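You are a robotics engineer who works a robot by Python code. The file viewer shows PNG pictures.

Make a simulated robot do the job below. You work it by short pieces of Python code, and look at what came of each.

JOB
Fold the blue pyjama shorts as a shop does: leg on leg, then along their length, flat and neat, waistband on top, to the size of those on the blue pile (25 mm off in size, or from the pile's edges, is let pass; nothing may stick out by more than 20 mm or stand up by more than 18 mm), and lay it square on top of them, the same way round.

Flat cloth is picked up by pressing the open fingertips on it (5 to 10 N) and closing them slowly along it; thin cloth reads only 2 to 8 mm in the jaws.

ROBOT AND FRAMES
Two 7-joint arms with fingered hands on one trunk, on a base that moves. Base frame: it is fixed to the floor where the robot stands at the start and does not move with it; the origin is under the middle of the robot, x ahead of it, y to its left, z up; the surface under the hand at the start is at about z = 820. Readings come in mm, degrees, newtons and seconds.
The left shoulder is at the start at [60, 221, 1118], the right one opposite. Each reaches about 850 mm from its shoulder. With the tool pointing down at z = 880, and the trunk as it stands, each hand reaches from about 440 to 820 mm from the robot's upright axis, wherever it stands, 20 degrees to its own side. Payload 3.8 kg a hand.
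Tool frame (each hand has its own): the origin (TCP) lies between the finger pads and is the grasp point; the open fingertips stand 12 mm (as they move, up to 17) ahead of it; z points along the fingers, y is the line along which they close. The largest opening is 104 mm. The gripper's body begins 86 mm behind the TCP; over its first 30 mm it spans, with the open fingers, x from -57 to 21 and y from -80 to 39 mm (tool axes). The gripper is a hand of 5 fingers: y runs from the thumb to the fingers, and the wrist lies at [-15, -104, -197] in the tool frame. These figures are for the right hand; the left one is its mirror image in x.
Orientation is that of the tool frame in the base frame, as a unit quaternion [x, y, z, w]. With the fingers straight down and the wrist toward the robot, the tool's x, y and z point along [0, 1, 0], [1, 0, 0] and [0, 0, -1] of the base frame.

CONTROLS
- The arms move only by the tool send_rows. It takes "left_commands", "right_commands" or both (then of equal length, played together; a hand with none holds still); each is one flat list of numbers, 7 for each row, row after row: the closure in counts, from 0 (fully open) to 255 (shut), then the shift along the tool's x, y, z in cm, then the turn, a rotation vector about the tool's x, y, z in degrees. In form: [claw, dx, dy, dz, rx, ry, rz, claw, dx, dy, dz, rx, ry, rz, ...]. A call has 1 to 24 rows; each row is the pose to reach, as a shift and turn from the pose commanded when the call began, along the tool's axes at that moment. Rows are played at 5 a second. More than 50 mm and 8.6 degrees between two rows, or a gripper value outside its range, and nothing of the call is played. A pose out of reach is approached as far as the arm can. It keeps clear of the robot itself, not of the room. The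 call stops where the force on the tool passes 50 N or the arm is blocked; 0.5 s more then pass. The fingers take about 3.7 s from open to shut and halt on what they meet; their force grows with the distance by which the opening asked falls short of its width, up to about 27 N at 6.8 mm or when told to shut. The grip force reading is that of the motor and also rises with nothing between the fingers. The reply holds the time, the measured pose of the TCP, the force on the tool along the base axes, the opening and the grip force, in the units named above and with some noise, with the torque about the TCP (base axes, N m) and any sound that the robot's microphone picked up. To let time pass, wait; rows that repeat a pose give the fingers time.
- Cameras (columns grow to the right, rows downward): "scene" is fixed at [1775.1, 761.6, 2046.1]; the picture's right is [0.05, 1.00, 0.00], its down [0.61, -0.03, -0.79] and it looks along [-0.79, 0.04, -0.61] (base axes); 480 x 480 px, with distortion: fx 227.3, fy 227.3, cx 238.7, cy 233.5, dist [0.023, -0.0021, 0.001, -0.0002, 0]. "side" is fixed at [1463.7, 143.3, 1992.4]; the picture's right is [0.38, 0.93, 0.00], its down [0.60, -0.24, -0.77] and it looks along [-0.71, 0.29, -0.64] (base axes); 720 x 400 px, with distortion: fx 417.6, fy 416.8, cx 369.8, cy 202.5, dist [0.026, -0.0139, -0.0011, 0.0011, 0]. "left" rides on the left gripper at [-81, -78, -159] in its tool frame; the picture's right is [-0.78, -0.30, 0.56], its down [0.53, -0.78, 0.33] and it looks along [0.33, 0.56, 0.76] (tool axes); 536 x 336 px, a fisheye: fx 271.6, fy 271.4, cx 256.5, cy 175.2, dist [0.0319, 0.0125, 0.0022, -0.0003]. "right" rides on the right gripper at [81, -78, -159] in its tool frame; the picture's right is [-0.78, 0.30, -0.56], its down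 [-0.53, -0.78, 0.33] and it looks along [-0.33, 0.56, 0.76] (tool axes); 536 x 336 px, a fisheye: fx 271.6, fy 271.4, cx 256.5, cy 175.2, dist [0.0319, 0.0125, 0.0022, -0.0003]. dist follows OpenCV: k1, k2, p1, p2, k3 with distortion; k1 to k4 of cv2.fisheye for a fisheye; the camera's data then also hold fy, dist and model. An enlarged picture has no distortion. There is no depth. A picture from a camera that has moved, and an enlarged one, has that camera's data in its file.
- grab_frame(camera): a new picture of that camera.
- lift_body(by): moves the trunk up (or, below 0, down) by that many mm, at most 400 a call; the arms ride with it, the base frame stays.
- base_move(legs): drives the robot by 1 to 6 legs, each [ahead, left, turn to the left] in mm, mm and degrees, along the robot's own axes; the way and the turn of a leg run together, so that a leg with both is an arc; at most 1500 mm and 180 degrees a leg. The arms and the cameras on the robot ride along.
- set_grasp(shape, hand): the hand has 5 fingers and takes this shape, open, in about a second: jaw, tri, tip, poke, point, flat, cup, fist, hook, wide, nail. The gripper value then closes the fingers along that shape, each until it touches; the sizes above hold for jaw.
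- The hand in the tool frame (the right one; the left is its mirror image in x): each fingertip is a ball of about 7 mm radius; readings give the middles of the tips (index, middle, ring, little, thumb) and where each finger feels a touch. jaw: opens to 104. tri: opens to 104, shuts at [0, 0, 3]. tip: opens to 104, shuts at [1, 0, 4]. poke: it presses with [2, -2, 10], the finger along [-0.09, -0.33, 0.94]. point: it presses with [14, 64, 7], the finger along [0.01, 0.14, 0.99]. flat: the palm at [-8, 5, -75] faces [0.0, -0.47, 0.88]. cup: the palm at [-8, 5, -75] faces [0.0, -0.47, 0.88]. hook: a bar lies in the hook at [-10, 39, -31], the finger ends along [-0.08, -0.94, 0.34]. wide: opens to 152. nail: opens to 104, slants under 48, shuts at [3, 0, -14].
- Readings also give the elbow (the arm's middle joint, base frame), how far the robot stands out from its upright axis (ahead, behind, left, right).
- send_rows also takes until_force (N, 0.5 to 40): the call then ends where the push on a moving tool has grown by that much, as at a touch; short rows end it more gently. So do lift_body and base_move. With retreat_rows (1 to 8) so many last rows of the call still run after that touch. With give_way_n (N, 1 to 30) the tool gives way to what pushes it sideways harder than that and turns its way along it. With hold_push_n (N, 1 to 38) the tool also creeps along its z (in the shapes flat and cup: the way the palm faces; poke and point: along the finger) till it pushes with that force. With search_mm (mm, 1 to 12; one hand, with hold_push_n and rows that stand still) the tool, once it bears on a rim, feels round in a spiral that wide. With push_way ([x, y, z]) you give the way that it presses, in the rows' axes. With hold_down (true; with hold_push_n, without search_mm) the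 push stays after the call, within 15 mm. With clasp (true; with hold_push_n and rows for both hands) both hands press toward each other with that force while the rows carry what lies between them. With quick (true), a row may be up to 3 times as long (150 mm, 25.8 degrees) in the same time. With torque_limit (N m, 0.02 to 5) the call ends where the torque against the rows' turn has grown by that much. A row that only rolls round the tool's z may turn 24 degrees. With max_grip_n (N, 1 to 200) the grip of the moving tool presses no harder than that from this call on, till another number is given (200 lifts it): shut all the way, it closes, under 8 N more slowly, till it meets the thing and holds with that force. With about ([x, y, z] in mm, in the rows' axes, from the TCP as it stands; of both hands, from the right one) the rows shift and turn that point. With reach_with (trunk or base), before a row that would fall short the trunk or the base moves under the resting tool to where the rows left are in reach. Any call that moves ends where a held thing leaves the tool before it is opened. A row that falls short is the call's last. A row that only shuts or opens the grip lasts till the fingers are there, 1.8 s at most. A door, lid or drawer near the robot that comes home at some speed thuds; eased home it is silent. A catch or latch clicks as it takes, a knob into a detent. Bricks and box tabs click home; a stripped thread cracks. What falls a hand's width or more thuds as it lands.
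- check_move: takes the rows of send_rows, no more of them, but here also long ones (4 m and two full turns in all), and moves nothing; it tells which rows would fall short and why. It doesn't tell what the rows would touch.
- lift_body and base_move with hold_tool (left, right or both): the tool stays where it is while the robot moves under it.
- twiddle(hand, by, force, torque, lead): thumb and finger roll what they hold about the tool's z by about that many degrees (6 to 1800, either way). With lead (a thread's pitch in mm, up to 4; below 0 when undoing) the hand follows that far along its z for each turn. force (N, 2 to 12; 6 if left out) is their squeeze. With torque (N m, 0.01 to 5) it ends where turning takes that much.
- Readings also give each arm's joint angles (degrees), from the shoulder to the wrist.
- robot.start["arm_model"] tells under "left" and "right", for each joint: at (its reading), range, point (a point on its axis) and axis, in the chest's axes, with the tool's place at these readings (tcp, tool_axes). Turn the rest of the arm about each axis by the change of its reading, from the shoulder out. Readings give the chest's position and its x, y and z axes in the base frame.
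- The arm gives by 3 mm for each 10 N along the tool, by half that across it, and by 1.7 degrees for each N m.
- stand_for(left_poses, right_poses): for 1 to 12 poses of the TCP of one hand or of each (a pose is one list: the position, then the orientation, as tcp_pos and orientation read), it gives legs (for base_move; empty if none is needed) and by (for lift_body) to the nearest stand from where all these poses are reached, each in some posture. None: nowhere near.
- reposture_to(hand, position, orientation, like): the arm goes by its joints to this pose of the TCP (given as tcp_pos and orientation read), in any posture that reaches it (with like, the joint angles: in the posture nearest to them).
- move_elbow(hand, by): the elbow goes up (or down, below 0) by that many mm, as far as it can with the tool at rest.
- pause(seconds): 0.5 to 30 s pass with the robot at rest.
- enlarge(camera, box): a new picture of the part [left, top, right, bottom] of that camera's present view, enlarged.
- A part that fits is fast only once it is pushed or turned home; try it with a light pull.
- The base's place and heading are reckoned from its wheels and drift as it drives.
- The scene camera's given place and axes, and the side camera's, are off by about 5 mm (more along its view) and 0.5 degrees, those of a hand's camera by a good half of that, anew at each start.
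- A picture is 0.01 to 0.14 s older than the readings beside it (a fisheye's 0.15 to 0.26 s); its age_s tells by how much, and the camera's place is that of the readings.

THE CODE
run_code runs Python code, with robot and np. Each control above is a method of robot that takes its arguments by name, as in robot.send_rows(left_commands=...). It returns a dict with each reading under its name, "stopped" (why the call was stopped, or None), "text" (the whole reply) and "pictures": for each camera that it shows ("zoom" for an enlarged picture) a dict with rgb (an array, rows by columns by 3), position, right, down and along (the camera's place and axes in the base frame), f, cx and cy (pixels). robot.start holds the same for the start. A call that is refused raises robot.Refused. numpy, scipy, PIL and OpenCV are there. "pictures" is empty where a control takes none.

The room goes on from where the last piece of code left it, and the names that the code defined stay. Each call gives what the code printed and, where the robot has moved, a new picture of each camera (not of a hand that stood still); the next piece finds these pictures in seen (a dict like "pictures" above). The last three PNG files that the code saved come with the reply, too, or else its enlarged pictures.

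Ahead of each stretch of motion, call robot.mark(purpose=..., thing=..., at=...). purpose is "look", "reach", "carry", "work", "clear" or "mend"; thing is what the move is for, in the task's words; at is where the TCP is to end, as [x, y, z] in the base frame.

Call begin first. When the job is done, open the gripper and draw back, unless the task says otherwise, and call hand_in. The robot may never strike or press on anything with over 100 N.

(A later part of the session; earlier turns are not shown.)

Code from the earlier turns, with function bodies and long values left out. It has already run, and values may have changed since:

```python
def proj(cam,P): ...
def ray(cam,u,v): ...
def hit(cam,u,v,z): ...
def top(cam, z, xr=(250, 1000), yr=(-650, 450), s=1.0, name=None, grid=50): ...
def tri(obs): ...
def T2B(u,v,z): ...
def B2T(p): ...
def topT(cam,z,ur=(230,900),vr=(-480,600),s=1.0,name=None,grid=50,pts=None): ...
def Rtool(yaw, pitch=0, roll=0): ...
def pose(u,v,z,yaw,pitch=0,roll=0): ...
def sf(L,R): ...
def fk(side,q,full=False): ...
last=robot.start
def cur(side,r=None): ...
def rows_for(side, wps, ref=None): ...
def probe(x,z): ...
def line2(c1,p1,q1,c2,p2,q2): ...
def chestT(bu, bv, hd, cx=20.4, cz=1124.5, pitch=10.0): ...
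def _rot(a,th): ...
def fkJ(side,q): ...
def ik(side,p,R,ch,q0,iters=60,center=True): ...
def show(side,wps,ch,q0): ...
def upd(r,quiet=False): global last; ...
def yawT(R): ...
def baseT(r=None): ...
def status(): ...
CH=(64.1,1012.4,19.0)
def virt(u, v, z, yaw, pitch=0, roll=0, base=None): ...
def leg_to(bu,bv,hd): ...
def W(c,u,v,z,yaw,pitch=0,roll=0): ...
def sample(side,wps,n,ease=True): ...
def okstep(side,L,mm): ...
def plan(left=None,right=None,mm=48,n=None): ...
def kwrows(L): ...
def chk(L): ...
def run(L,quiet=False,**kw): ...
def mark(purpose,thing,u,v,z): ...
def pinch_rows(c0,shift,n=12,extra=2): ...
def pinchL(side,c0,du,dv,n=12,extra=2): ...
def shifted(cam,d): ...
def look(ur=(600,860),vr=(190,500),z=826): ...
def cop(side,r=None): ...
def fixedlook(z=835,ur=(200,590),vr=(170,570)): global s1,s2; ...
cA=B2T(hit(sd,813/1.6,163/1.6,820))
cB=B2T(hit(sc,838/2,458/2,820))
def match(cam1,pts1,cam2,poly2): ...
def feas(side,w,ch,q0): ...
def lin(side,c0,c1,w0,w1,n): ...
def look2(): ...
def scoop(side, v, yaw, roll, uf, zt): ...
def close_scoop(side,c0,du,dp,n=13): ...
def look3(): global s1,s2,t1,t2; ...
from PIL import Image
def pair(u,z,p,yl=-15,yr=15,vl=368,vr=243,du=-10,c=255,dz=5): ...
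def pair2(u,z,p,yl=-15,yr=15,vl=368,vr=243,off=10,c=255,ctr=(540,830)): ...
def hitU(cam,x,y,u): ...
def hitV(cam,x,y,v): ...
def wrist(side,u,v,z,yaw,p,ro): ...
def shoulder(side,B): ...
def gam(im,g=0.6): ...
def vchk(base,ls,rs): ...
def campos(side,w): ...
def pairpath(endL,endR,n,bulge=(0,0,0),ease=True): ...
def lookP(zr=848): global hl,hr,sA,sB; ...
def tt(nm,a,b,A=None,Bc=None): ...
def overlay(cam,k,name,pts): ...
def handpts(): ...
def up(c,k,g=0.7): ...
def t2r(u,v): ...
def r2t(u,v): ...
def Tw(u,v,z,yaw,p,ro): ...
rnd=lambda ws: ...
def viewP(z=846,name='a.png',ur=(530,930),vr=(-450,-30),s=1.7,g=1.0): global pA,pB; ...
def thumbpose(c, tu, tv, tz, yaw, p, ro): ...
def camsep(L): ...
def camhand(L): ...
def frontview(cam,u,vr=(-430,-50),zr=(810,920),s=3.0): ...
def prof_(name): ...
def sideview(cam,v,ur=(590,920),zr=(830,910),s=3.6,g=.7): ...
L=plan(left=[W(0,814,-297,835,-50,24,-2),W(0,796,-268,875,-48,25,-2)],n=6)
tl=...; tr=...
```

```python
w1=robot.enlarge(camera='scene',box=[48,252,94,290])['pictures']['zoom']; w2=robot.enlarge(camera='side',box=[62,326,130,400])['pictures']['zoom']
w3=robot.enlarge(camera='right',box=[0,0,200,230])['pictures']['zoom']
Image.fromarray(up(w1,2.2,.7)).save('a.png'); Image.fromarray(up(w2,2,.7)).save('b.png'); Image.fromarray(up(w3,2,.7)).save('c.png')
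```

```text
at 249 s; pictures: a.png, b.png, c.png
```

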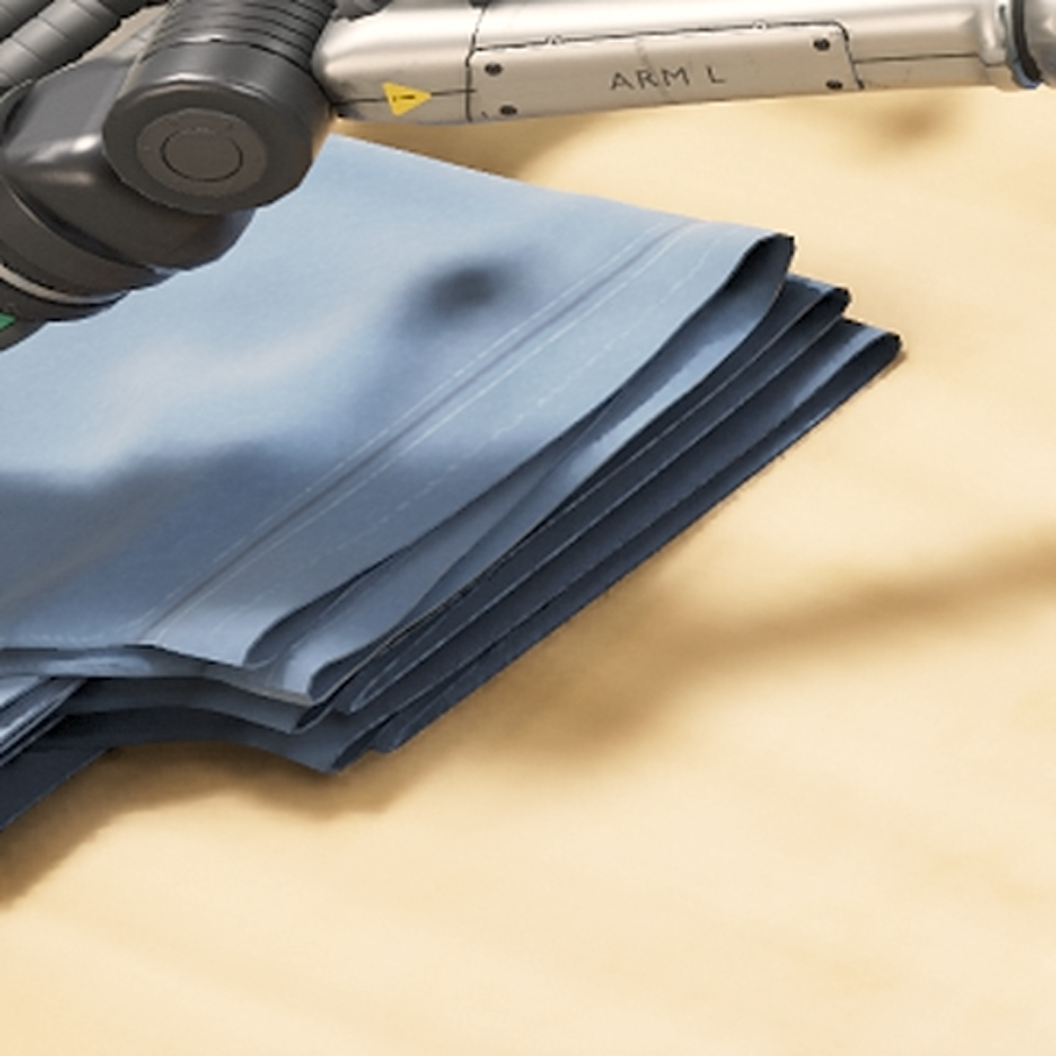

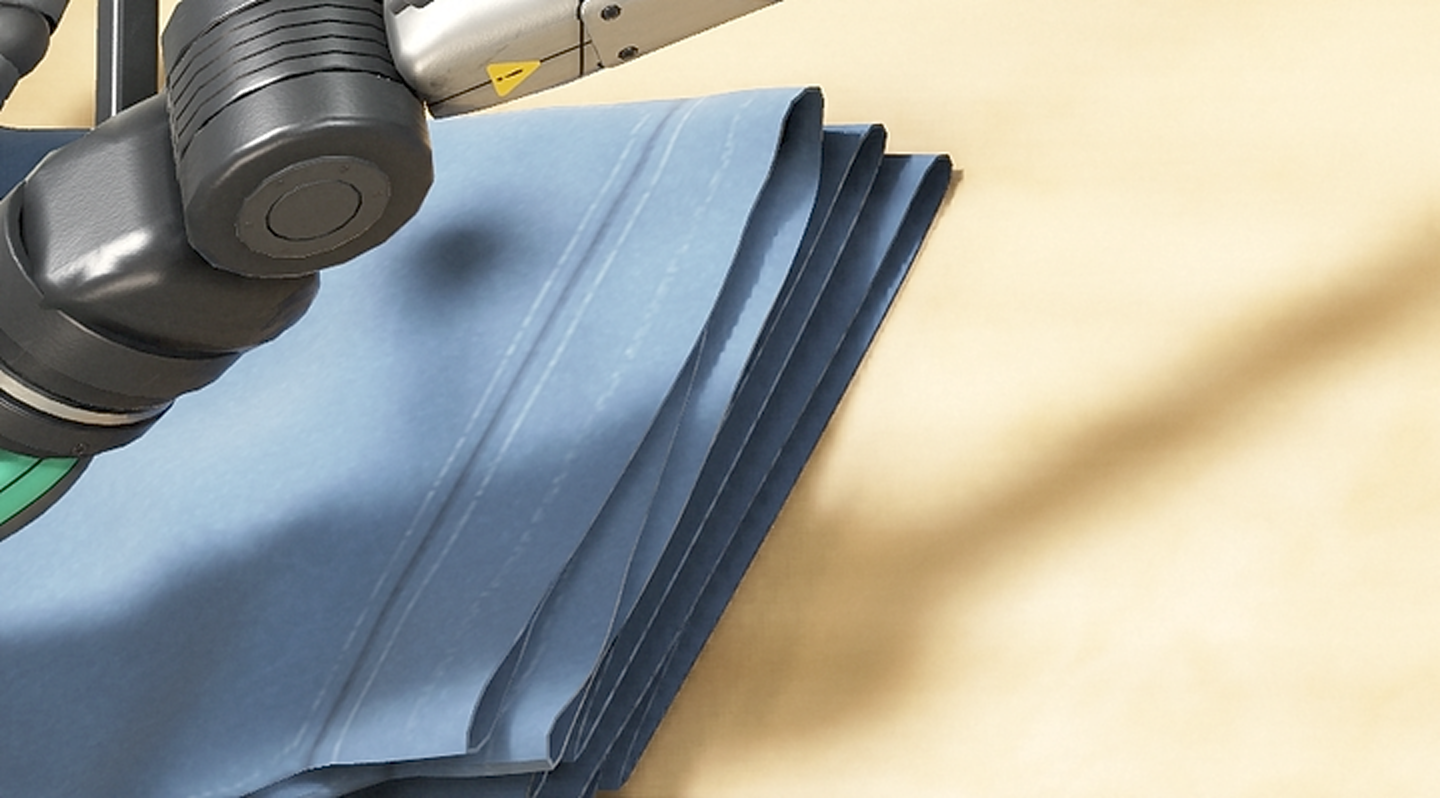

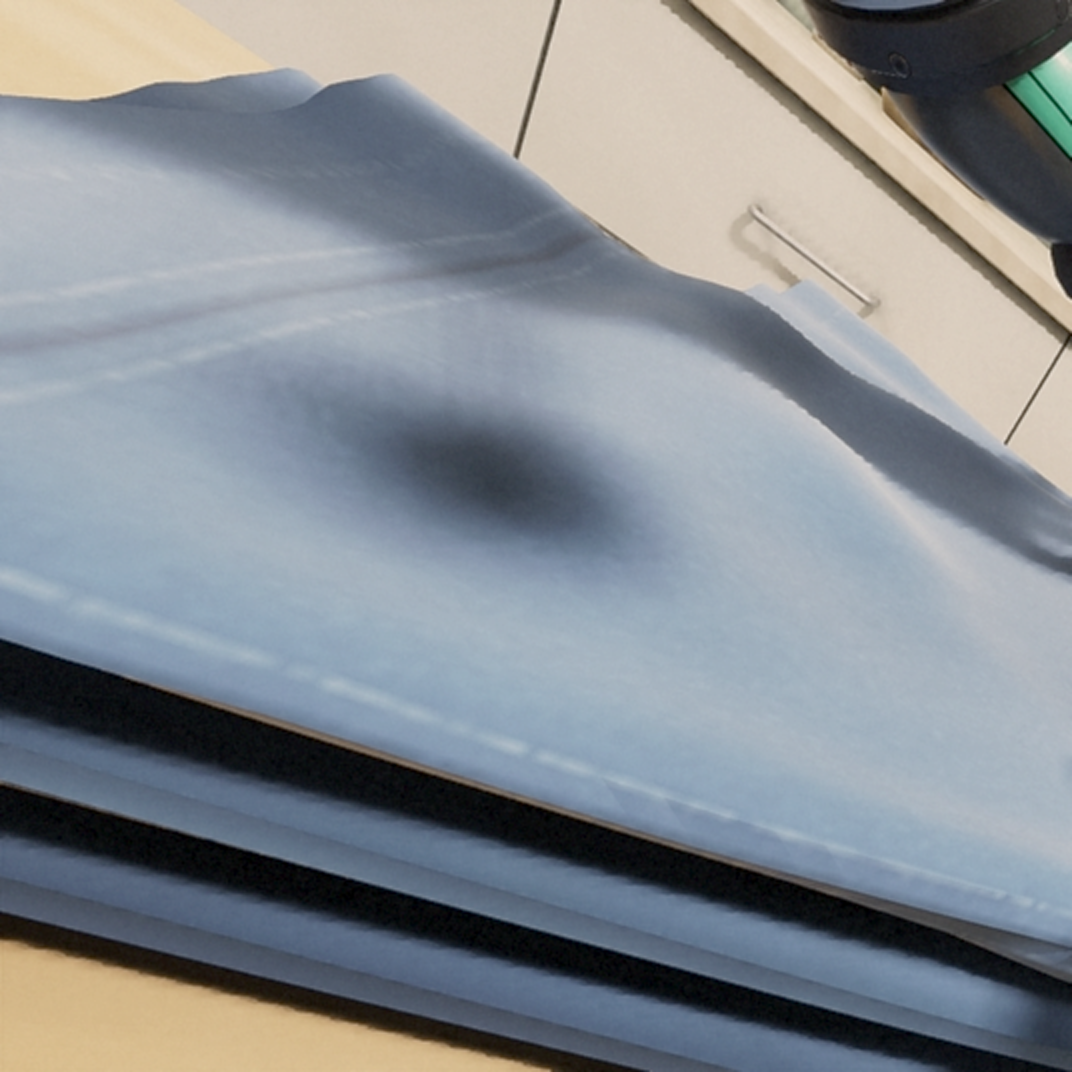

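```python
w1s=shifted(w1,cA-cB)
def t3(nm,a,b):
    p,res=tri([(w1s,a[0]/2.2,a[1]/2.2),(w2,b[0]/2,b[1]/2)]); print(nm,np.round(B2T(p),1),res); return B2T(p)
t3('low piece corner',(899,335),(948,156)); t3('top piece corner',(847,290),(881,125)); t3('mine centre corner',(792,237),(819,88)); t3('mine centre top',(768,238),(795,100))
t3('mine upper outer corner',(246,666),(468,753)); t3('mine upper outer top',(264,633),(475,710)); t3('mine lower outer corner',(310,698),(549,762))
for nm,(x,y) in (('upper outer top',(385,74)),('lower outer',(290,69)),('hem corner',(805,281))):
    print(nm,[hitU(w3,x/2,y/2,u) for u in ((775,790) if 'outer' in nm else (900,915))])
```

```text
low piece corner [589.3 -96.5 839.5] [1. 1.]
top piece corner [ 589.3 -109.1  855.5] [0.9 0.9]
mine centre corner [ 592.5 -115.5  879.3] [1. 1.]
mine centre top [ 597.6 -118.4  882. ] [1.4 1.4]
mine upper outer corner [ 781.4 -110.8  884.2] [0.2 0.2]
mine upper outer top [ 772.8 -111.6  888.7] [0.3 0.3]
mine lower outer corner [778.  -98.3 871.7] [0.1 0.1]
upper outer top [array([775. , -92.4, 874.6]), array([790. , -84.9, 870.1])]
lower outer [array([775. , -78.5, 863.8]), array([790. , -70.3, 858.7])]
hem corner [array([ 900. , -147.8,  865. ]), array([ 915. , -145. ,  861.6])]
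at 249 s; pictures: none, as the robot has not moved
```

```python
ls=[(745,-175,915,-40,26,0),(570,70,965,-20,28,0)]; rs=[(610,-305,905,-14,28,0),(490,-215,965,-20,28,0)]
L=plan(left=[W(0,*w) for w in ls],right=[W(0,*w) for w in rs],mm=40)
print(camsep(L),camhand(L))
ch=chestT(*baseT(),*CH); show('left',ls,ch,last['left_joint angles']); show('right',rs,ch,last['right_joint angles'])
chk(L)
```

```text
[126, 118, 111, 106, 105, 106, 109, 113, 118, 122, 127, 131, 135] [(92, 155), (102, 153), (113, 153), (124, 153), (136, 156), (148, 160), (158, 165), (166, 170), (173, 174), (179, 179), (184, 183), (187, 187), (190, 190)]
l (745, -175, 915, -40, 26, 0) err 0 [97, 63, -67, 96, 58, -45, 31] elb [437, 220, 978] wr [617, -48, 1046]
l (570, 70, 965, -20, 28, 0) err 21 [110, 125, -69, 142, 70, -48, 41] elb [178, 375, 1007] wr [410, 158, 1094]
r (610, -305, 905, -14, 28, 0) err 0 [107, 17, -83, 95, 29, -68, 71] elb [187, -497, 993] wr [427, -275, 1030]
r (490, -215, 965, -20, 28, 0) err 0 [131, 13, -91, 115, 47, -89, 96] elb [182, -468, 1110] wr [311, -166, 1090]
13 rows: left hand would fall short: row 13 (row 13: joint 4 at its end (1 is at the shoulder); short by 5.0 mm and 0.0 degrees; the last pose is in reach with the trunk moved by -50.0 mm; with reach_with the robot looks for a place from which the rows are in reach)
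at 249 s; pictures: scene, side
```

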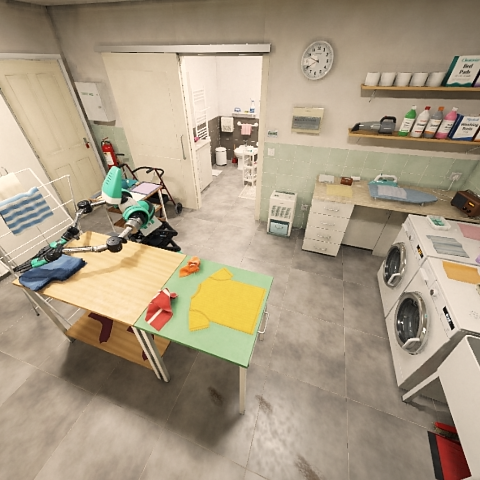

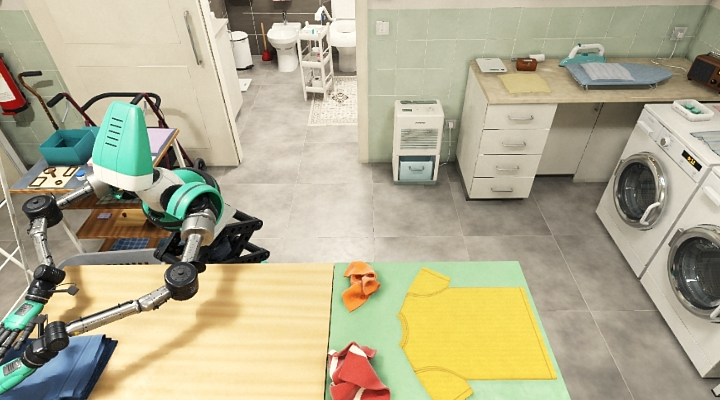

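```python
ls=[(750,-150,918,-40,26,0),(630,100,965,-22,28,0)]; rs=[(620,-268,892,-22,28,0),(505,-160,955,-28,28,0)]
L=plan(left=[W(0,*w) for w in ls],right=[W(0,*w) for w in rs],mm=40)
print(camsep(L),camhand(L))
show('left',ls,ch,last['left_joint angles']); show('right',rs,ch,last['right_joint angles'])
q=last['right_joint angles']; el=[]
for c,p,R in L['right']:
    q,e,pts=ik('right',p,R,ch,q,iters=15,center=False); el.append(np.round(pts[3]).astype(int).tolist())
print(el)
ok=chk(L) and min(camsep(L))>70 and all(e[1]-(-580+0.43*(e[2]-1060))>100 for e in el)
print(ok)
if ok:
    mark('clear','blue pyjama shorts on the blue pile',630,100,965)
    run(L)
    viewP(z=862)
```

```text
[124, 113, 101, 88, 79, 75, 74, 77, 82, 89, 96, 104, 112] [(85, 149), (89, 139), (93, 129), (95, 119), (100, 115), (107, 117), (115, 121), (123, 127), (133, 134), (142, 143), (152, 151), (161, 160), (169, 168)]
l (750, -150, 918, -40, 26, 0) err 0 [97, 66, -67, 97, 62, -43, 27] elb [429, 235, 980] wr [621, -23, 1049]
l (630, 100, 965, -22, 28, 0) err 0 [102, 120, -68, 130, 76, -40, 30] elb [203, 373, 1025] wr [464, 183, 1090]
r (620, -268, 892, -22, 28, 0) err 0 [108, 7, -86, 88, 26, -77, 80] elb [218, -452, 996] wr [443, -213, 1017]
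r (505, -160, 955, -28, 28, 0) err 0 [138, -4, -95, 102, 54, -94, 105] elb [211, -386, 1136] wr [335, -86, 1080]
[[194, -488, 993], [200, -480, 998], [207, -470, 1003], [215, -458, 1009], [220, -448, 1014], [224, -441, 1019], [227, -434, 1025], [229, -428, 1030], [231, -422, 1035], [233, -416, 1039], [235, -410, 1042], [237, -405, 1045], [238, -400, 1048]]
13 rows: every row is in reach
True
t 252.3 stopped None base [-17.  -62.5 -29.1] chest [1.7, -103.7, 1013.5] pitch 19.0
  left [629.1 100.7 964.8] yaw -22.1 zT [ 0.44 -0.18 -0.88] w 0.0 g 0.1 F [0.1, 0.0, -0.4] q [103, 121, -68, 131, 76, -39, 30] elb [199.0, 370.0, 1025.0]
  right [ 505.  -160.   955.2] yaw -28.3 zT [ 0.41 -0.22 -0.88] w 0.0 g 0.0 F [-0.4, 0.1, -0.6] q [128, -4, -89, 102, 45, -101, 100] elb [228.0, -397.0, 1095.0]
at 252 s; pictures: scene, right, left, side, a.png, b.png, c.png
```

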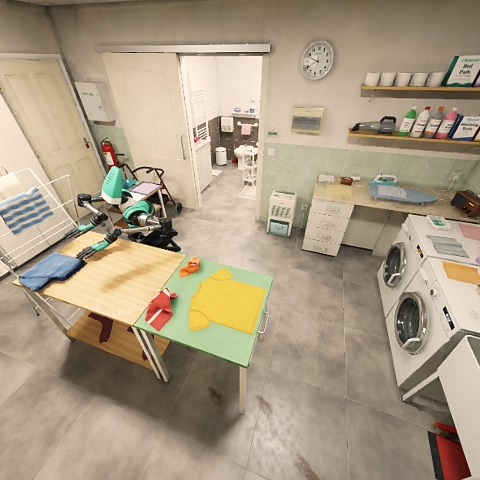

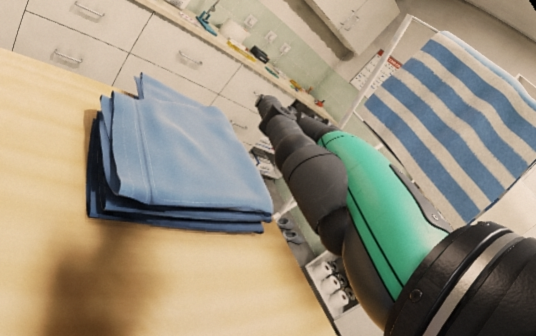

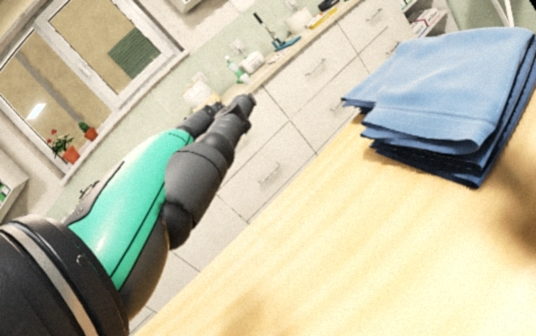

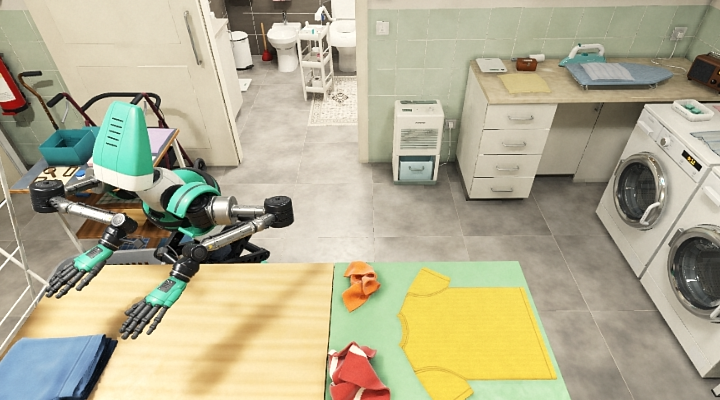

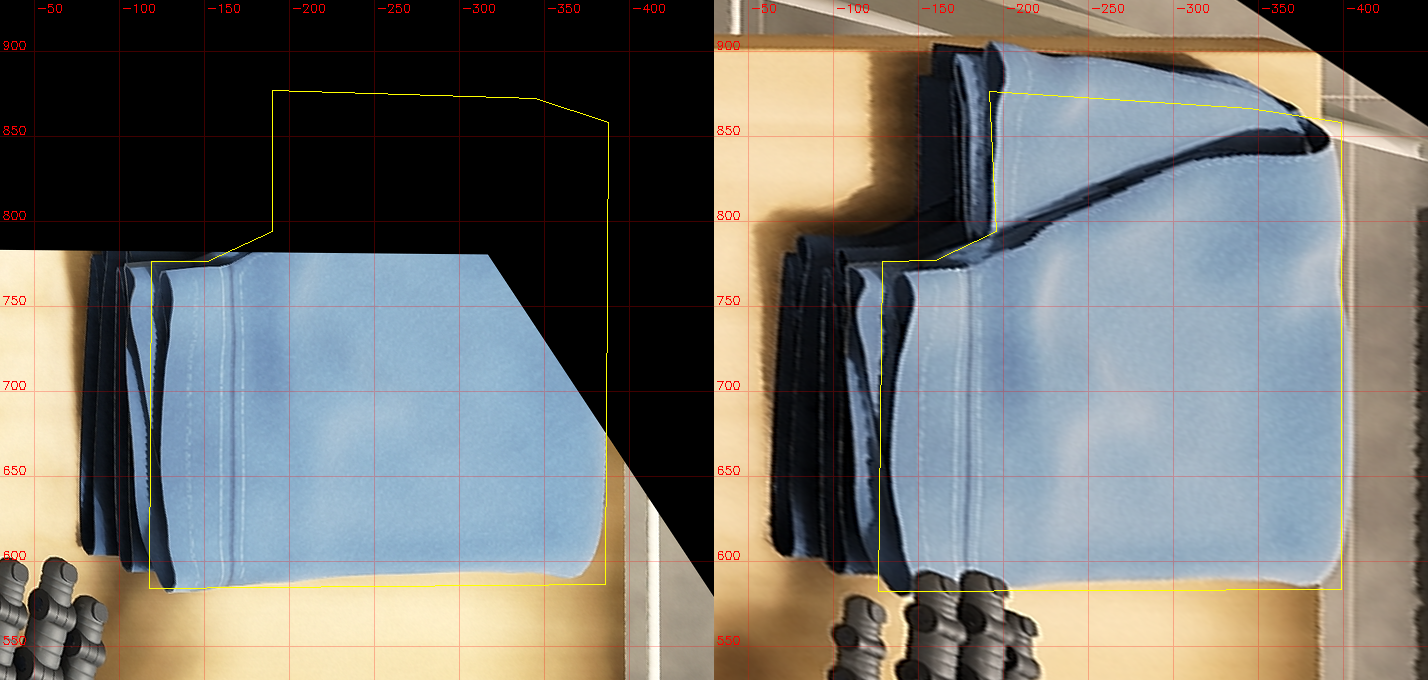

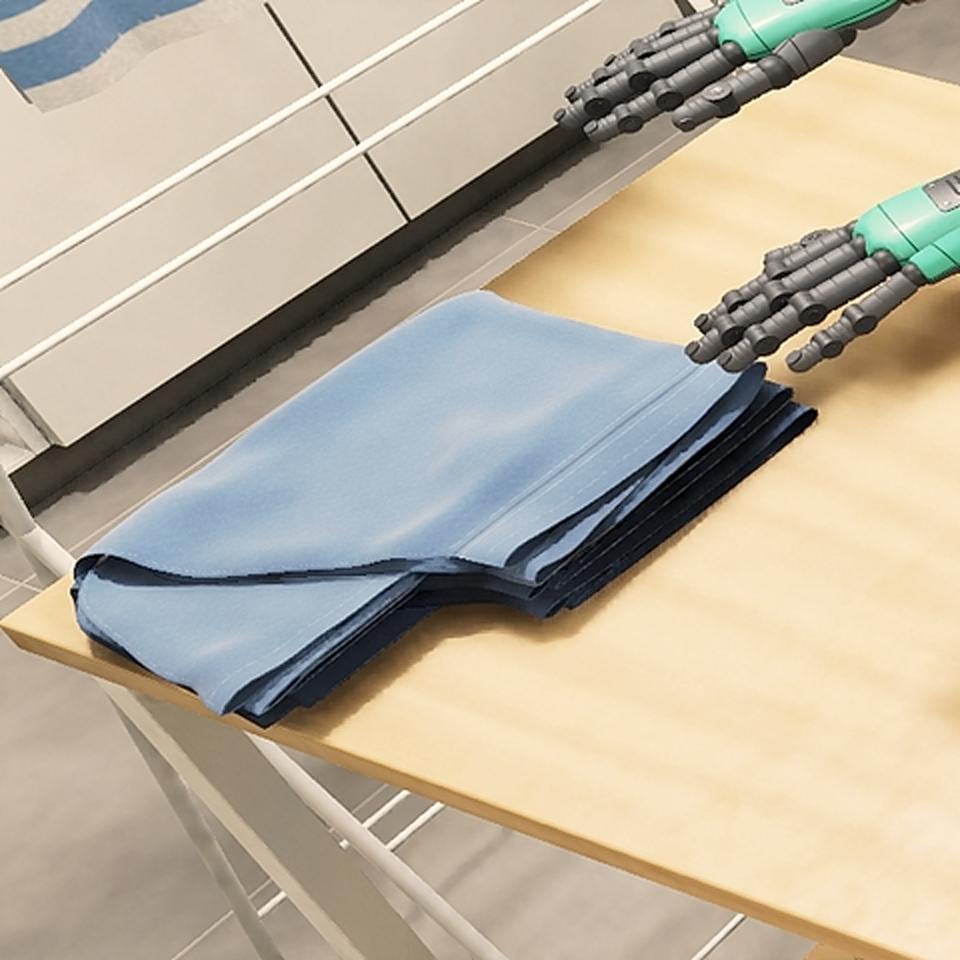

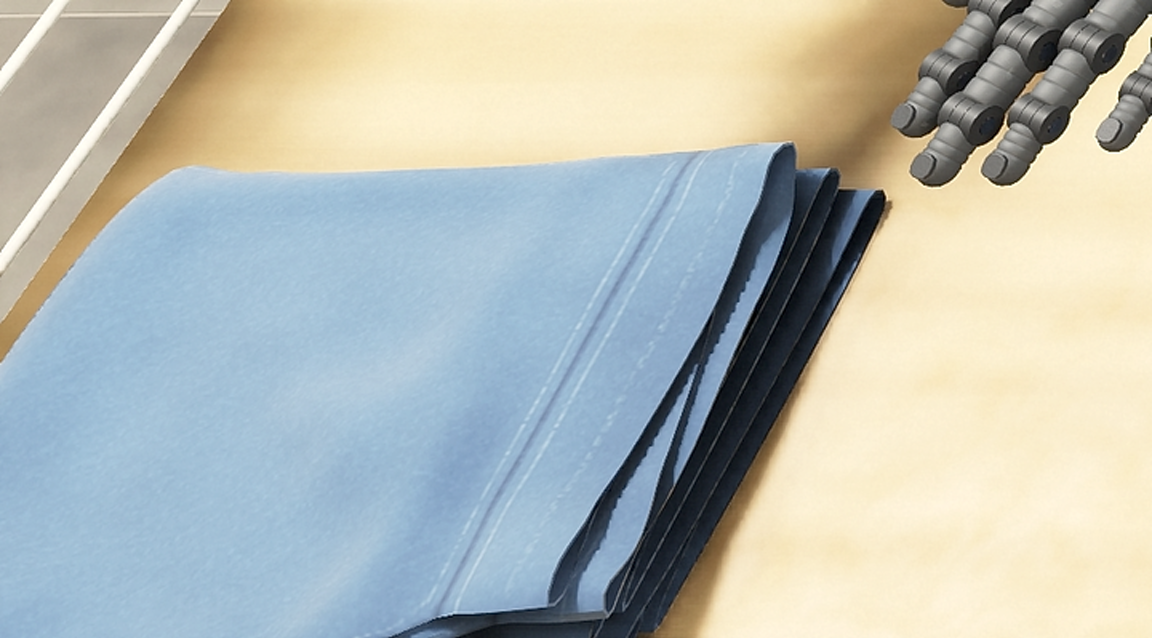

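```python
mark('clear','blue pyjama shorts on the blue pile',*B2T(cur('left')[0]))
r=robot.set_grasp(shape='jaw',hand='left'); upd(r,True)
r=robot.set_grasp(shape='jaw',hand='right'); upd(r)
a=robot.enlarge(camera='left',box=[330,10,536,200])['pictures']['zoom']; b=robot.enlarge(camera='right',box=[75,60,285,245])['pictures']['zoom']
Image.fromarray(np.hstack([up(a,1.5,.9),up(b,1.5,.8)])).save('a.png')
s=robot.grab_frame(camera='side')['pictures']['side']; sc=robot.grab_frame(camera='scene')['pictures']['scene']
S0=robot.start['pictures']
Image.fromarray(np.vstack([S0['side']['rgb'],s['rgb']])).resize((1080,1200),Image.LANCZOS).save('b.png')
Image.fromarray(np.hstack([S0['scene']['rgb'],sc['rgb']])).resize((1728,864),Image.LANCZOS).save('c.png')
```

```text
t 254.1 stopped None base [-17.  -62.5 -29.1] chest [2.0, -103.9, 1013.4] pitch 19.0
  left [629.7 100.6 965.1] yaw -22.0 zT [ 0.44 -0.17 -0.88] w 99.1 g 0.1 F [0.4, -0.3, -0.6] q [103, 121, -68, 131, 76, -40, 29] elb [200.0, 370.0, 1025.0]
  right [ 505.7 -160.3  955.1] yaw -28.2 zT [ 0.41 -0.22 -0.88] w 98.8 g 0.1 F [-0.2, -0.1, -0.6] q [128, -4, -89, 102, 45, -101, 100] elb [228.0, -397.0, 1095.0]
at 254 s; pictures: scene, right, left, side, a.png, b.png, c.png
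```

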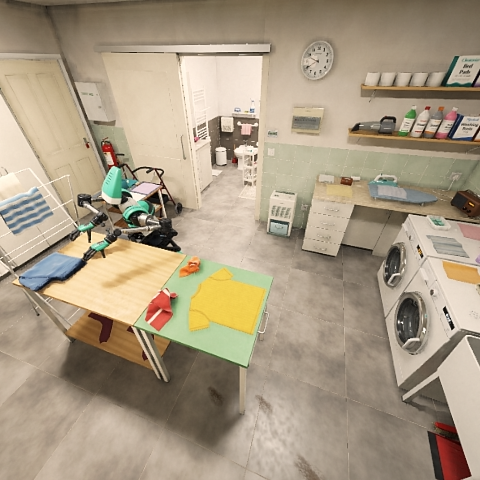

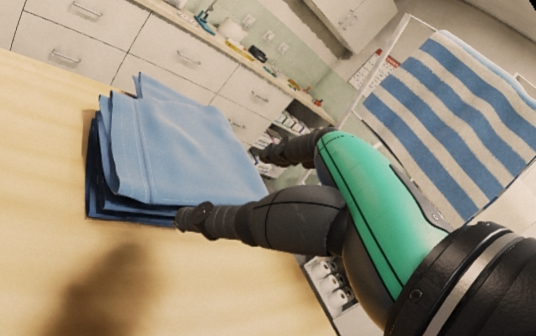

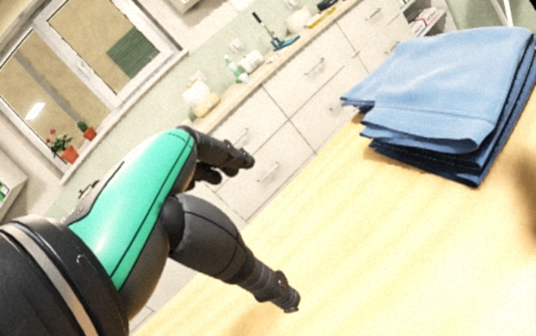

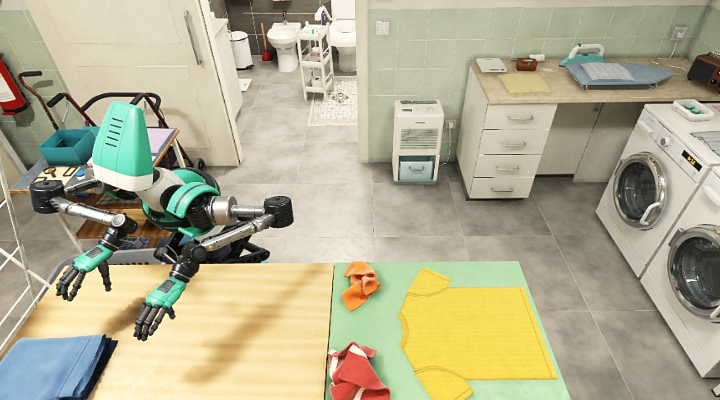

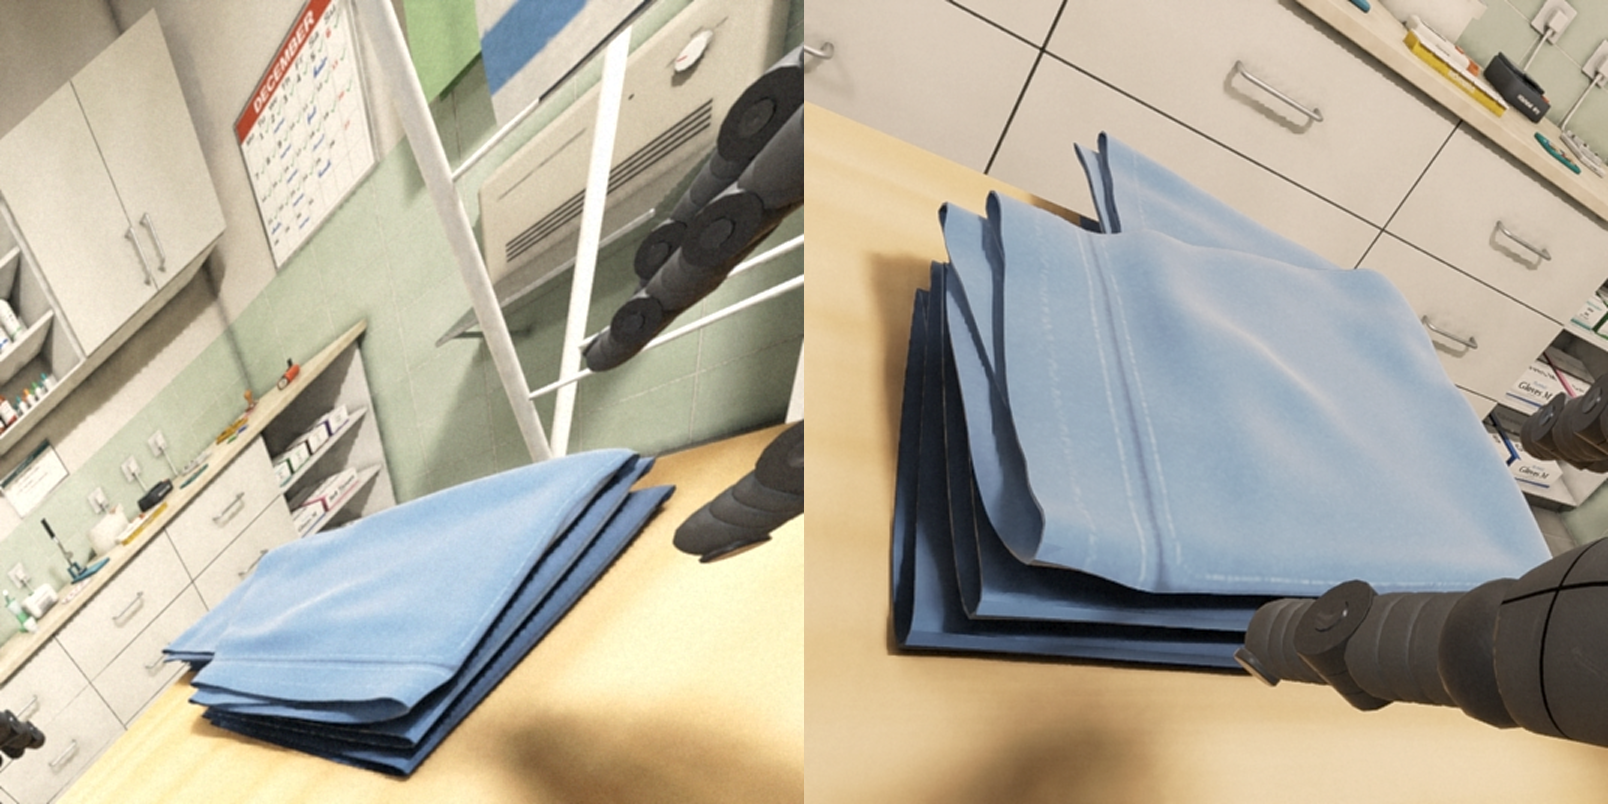

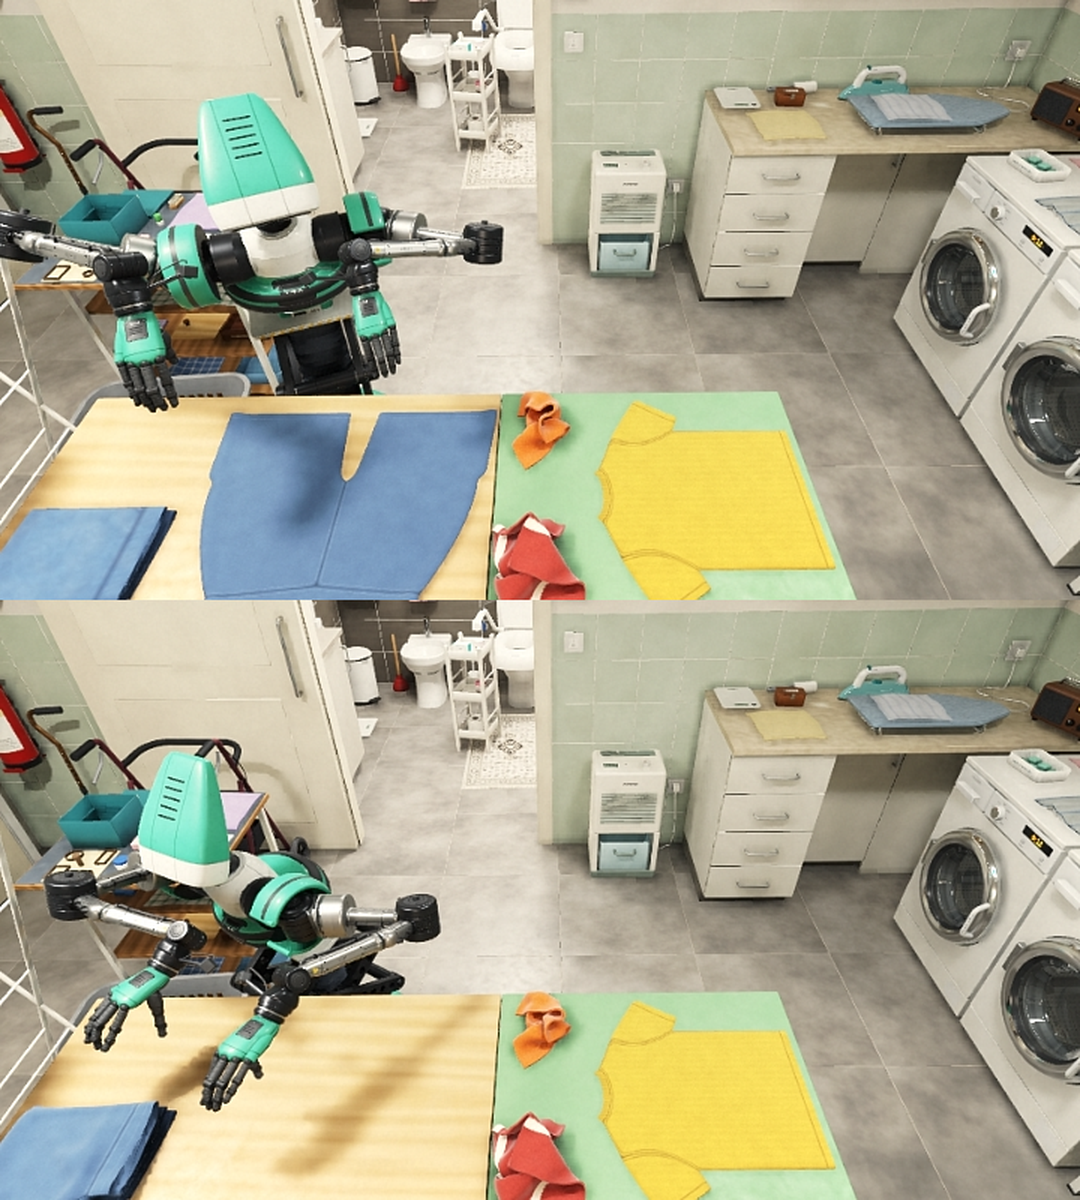

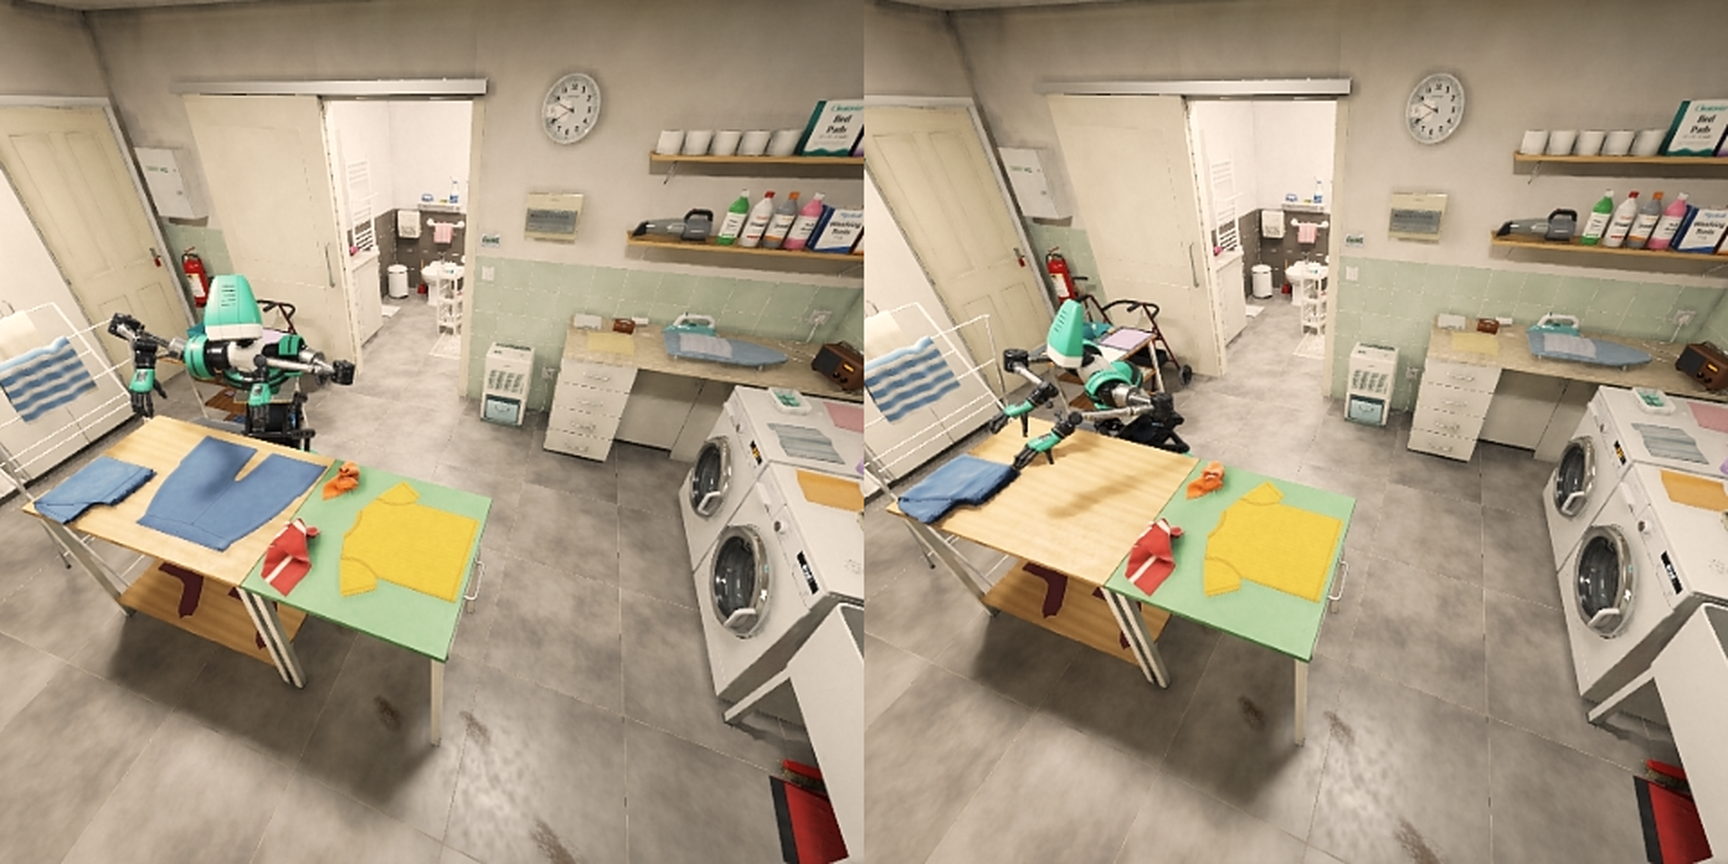

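Request:
hand_in()

```text
Handed in.
```

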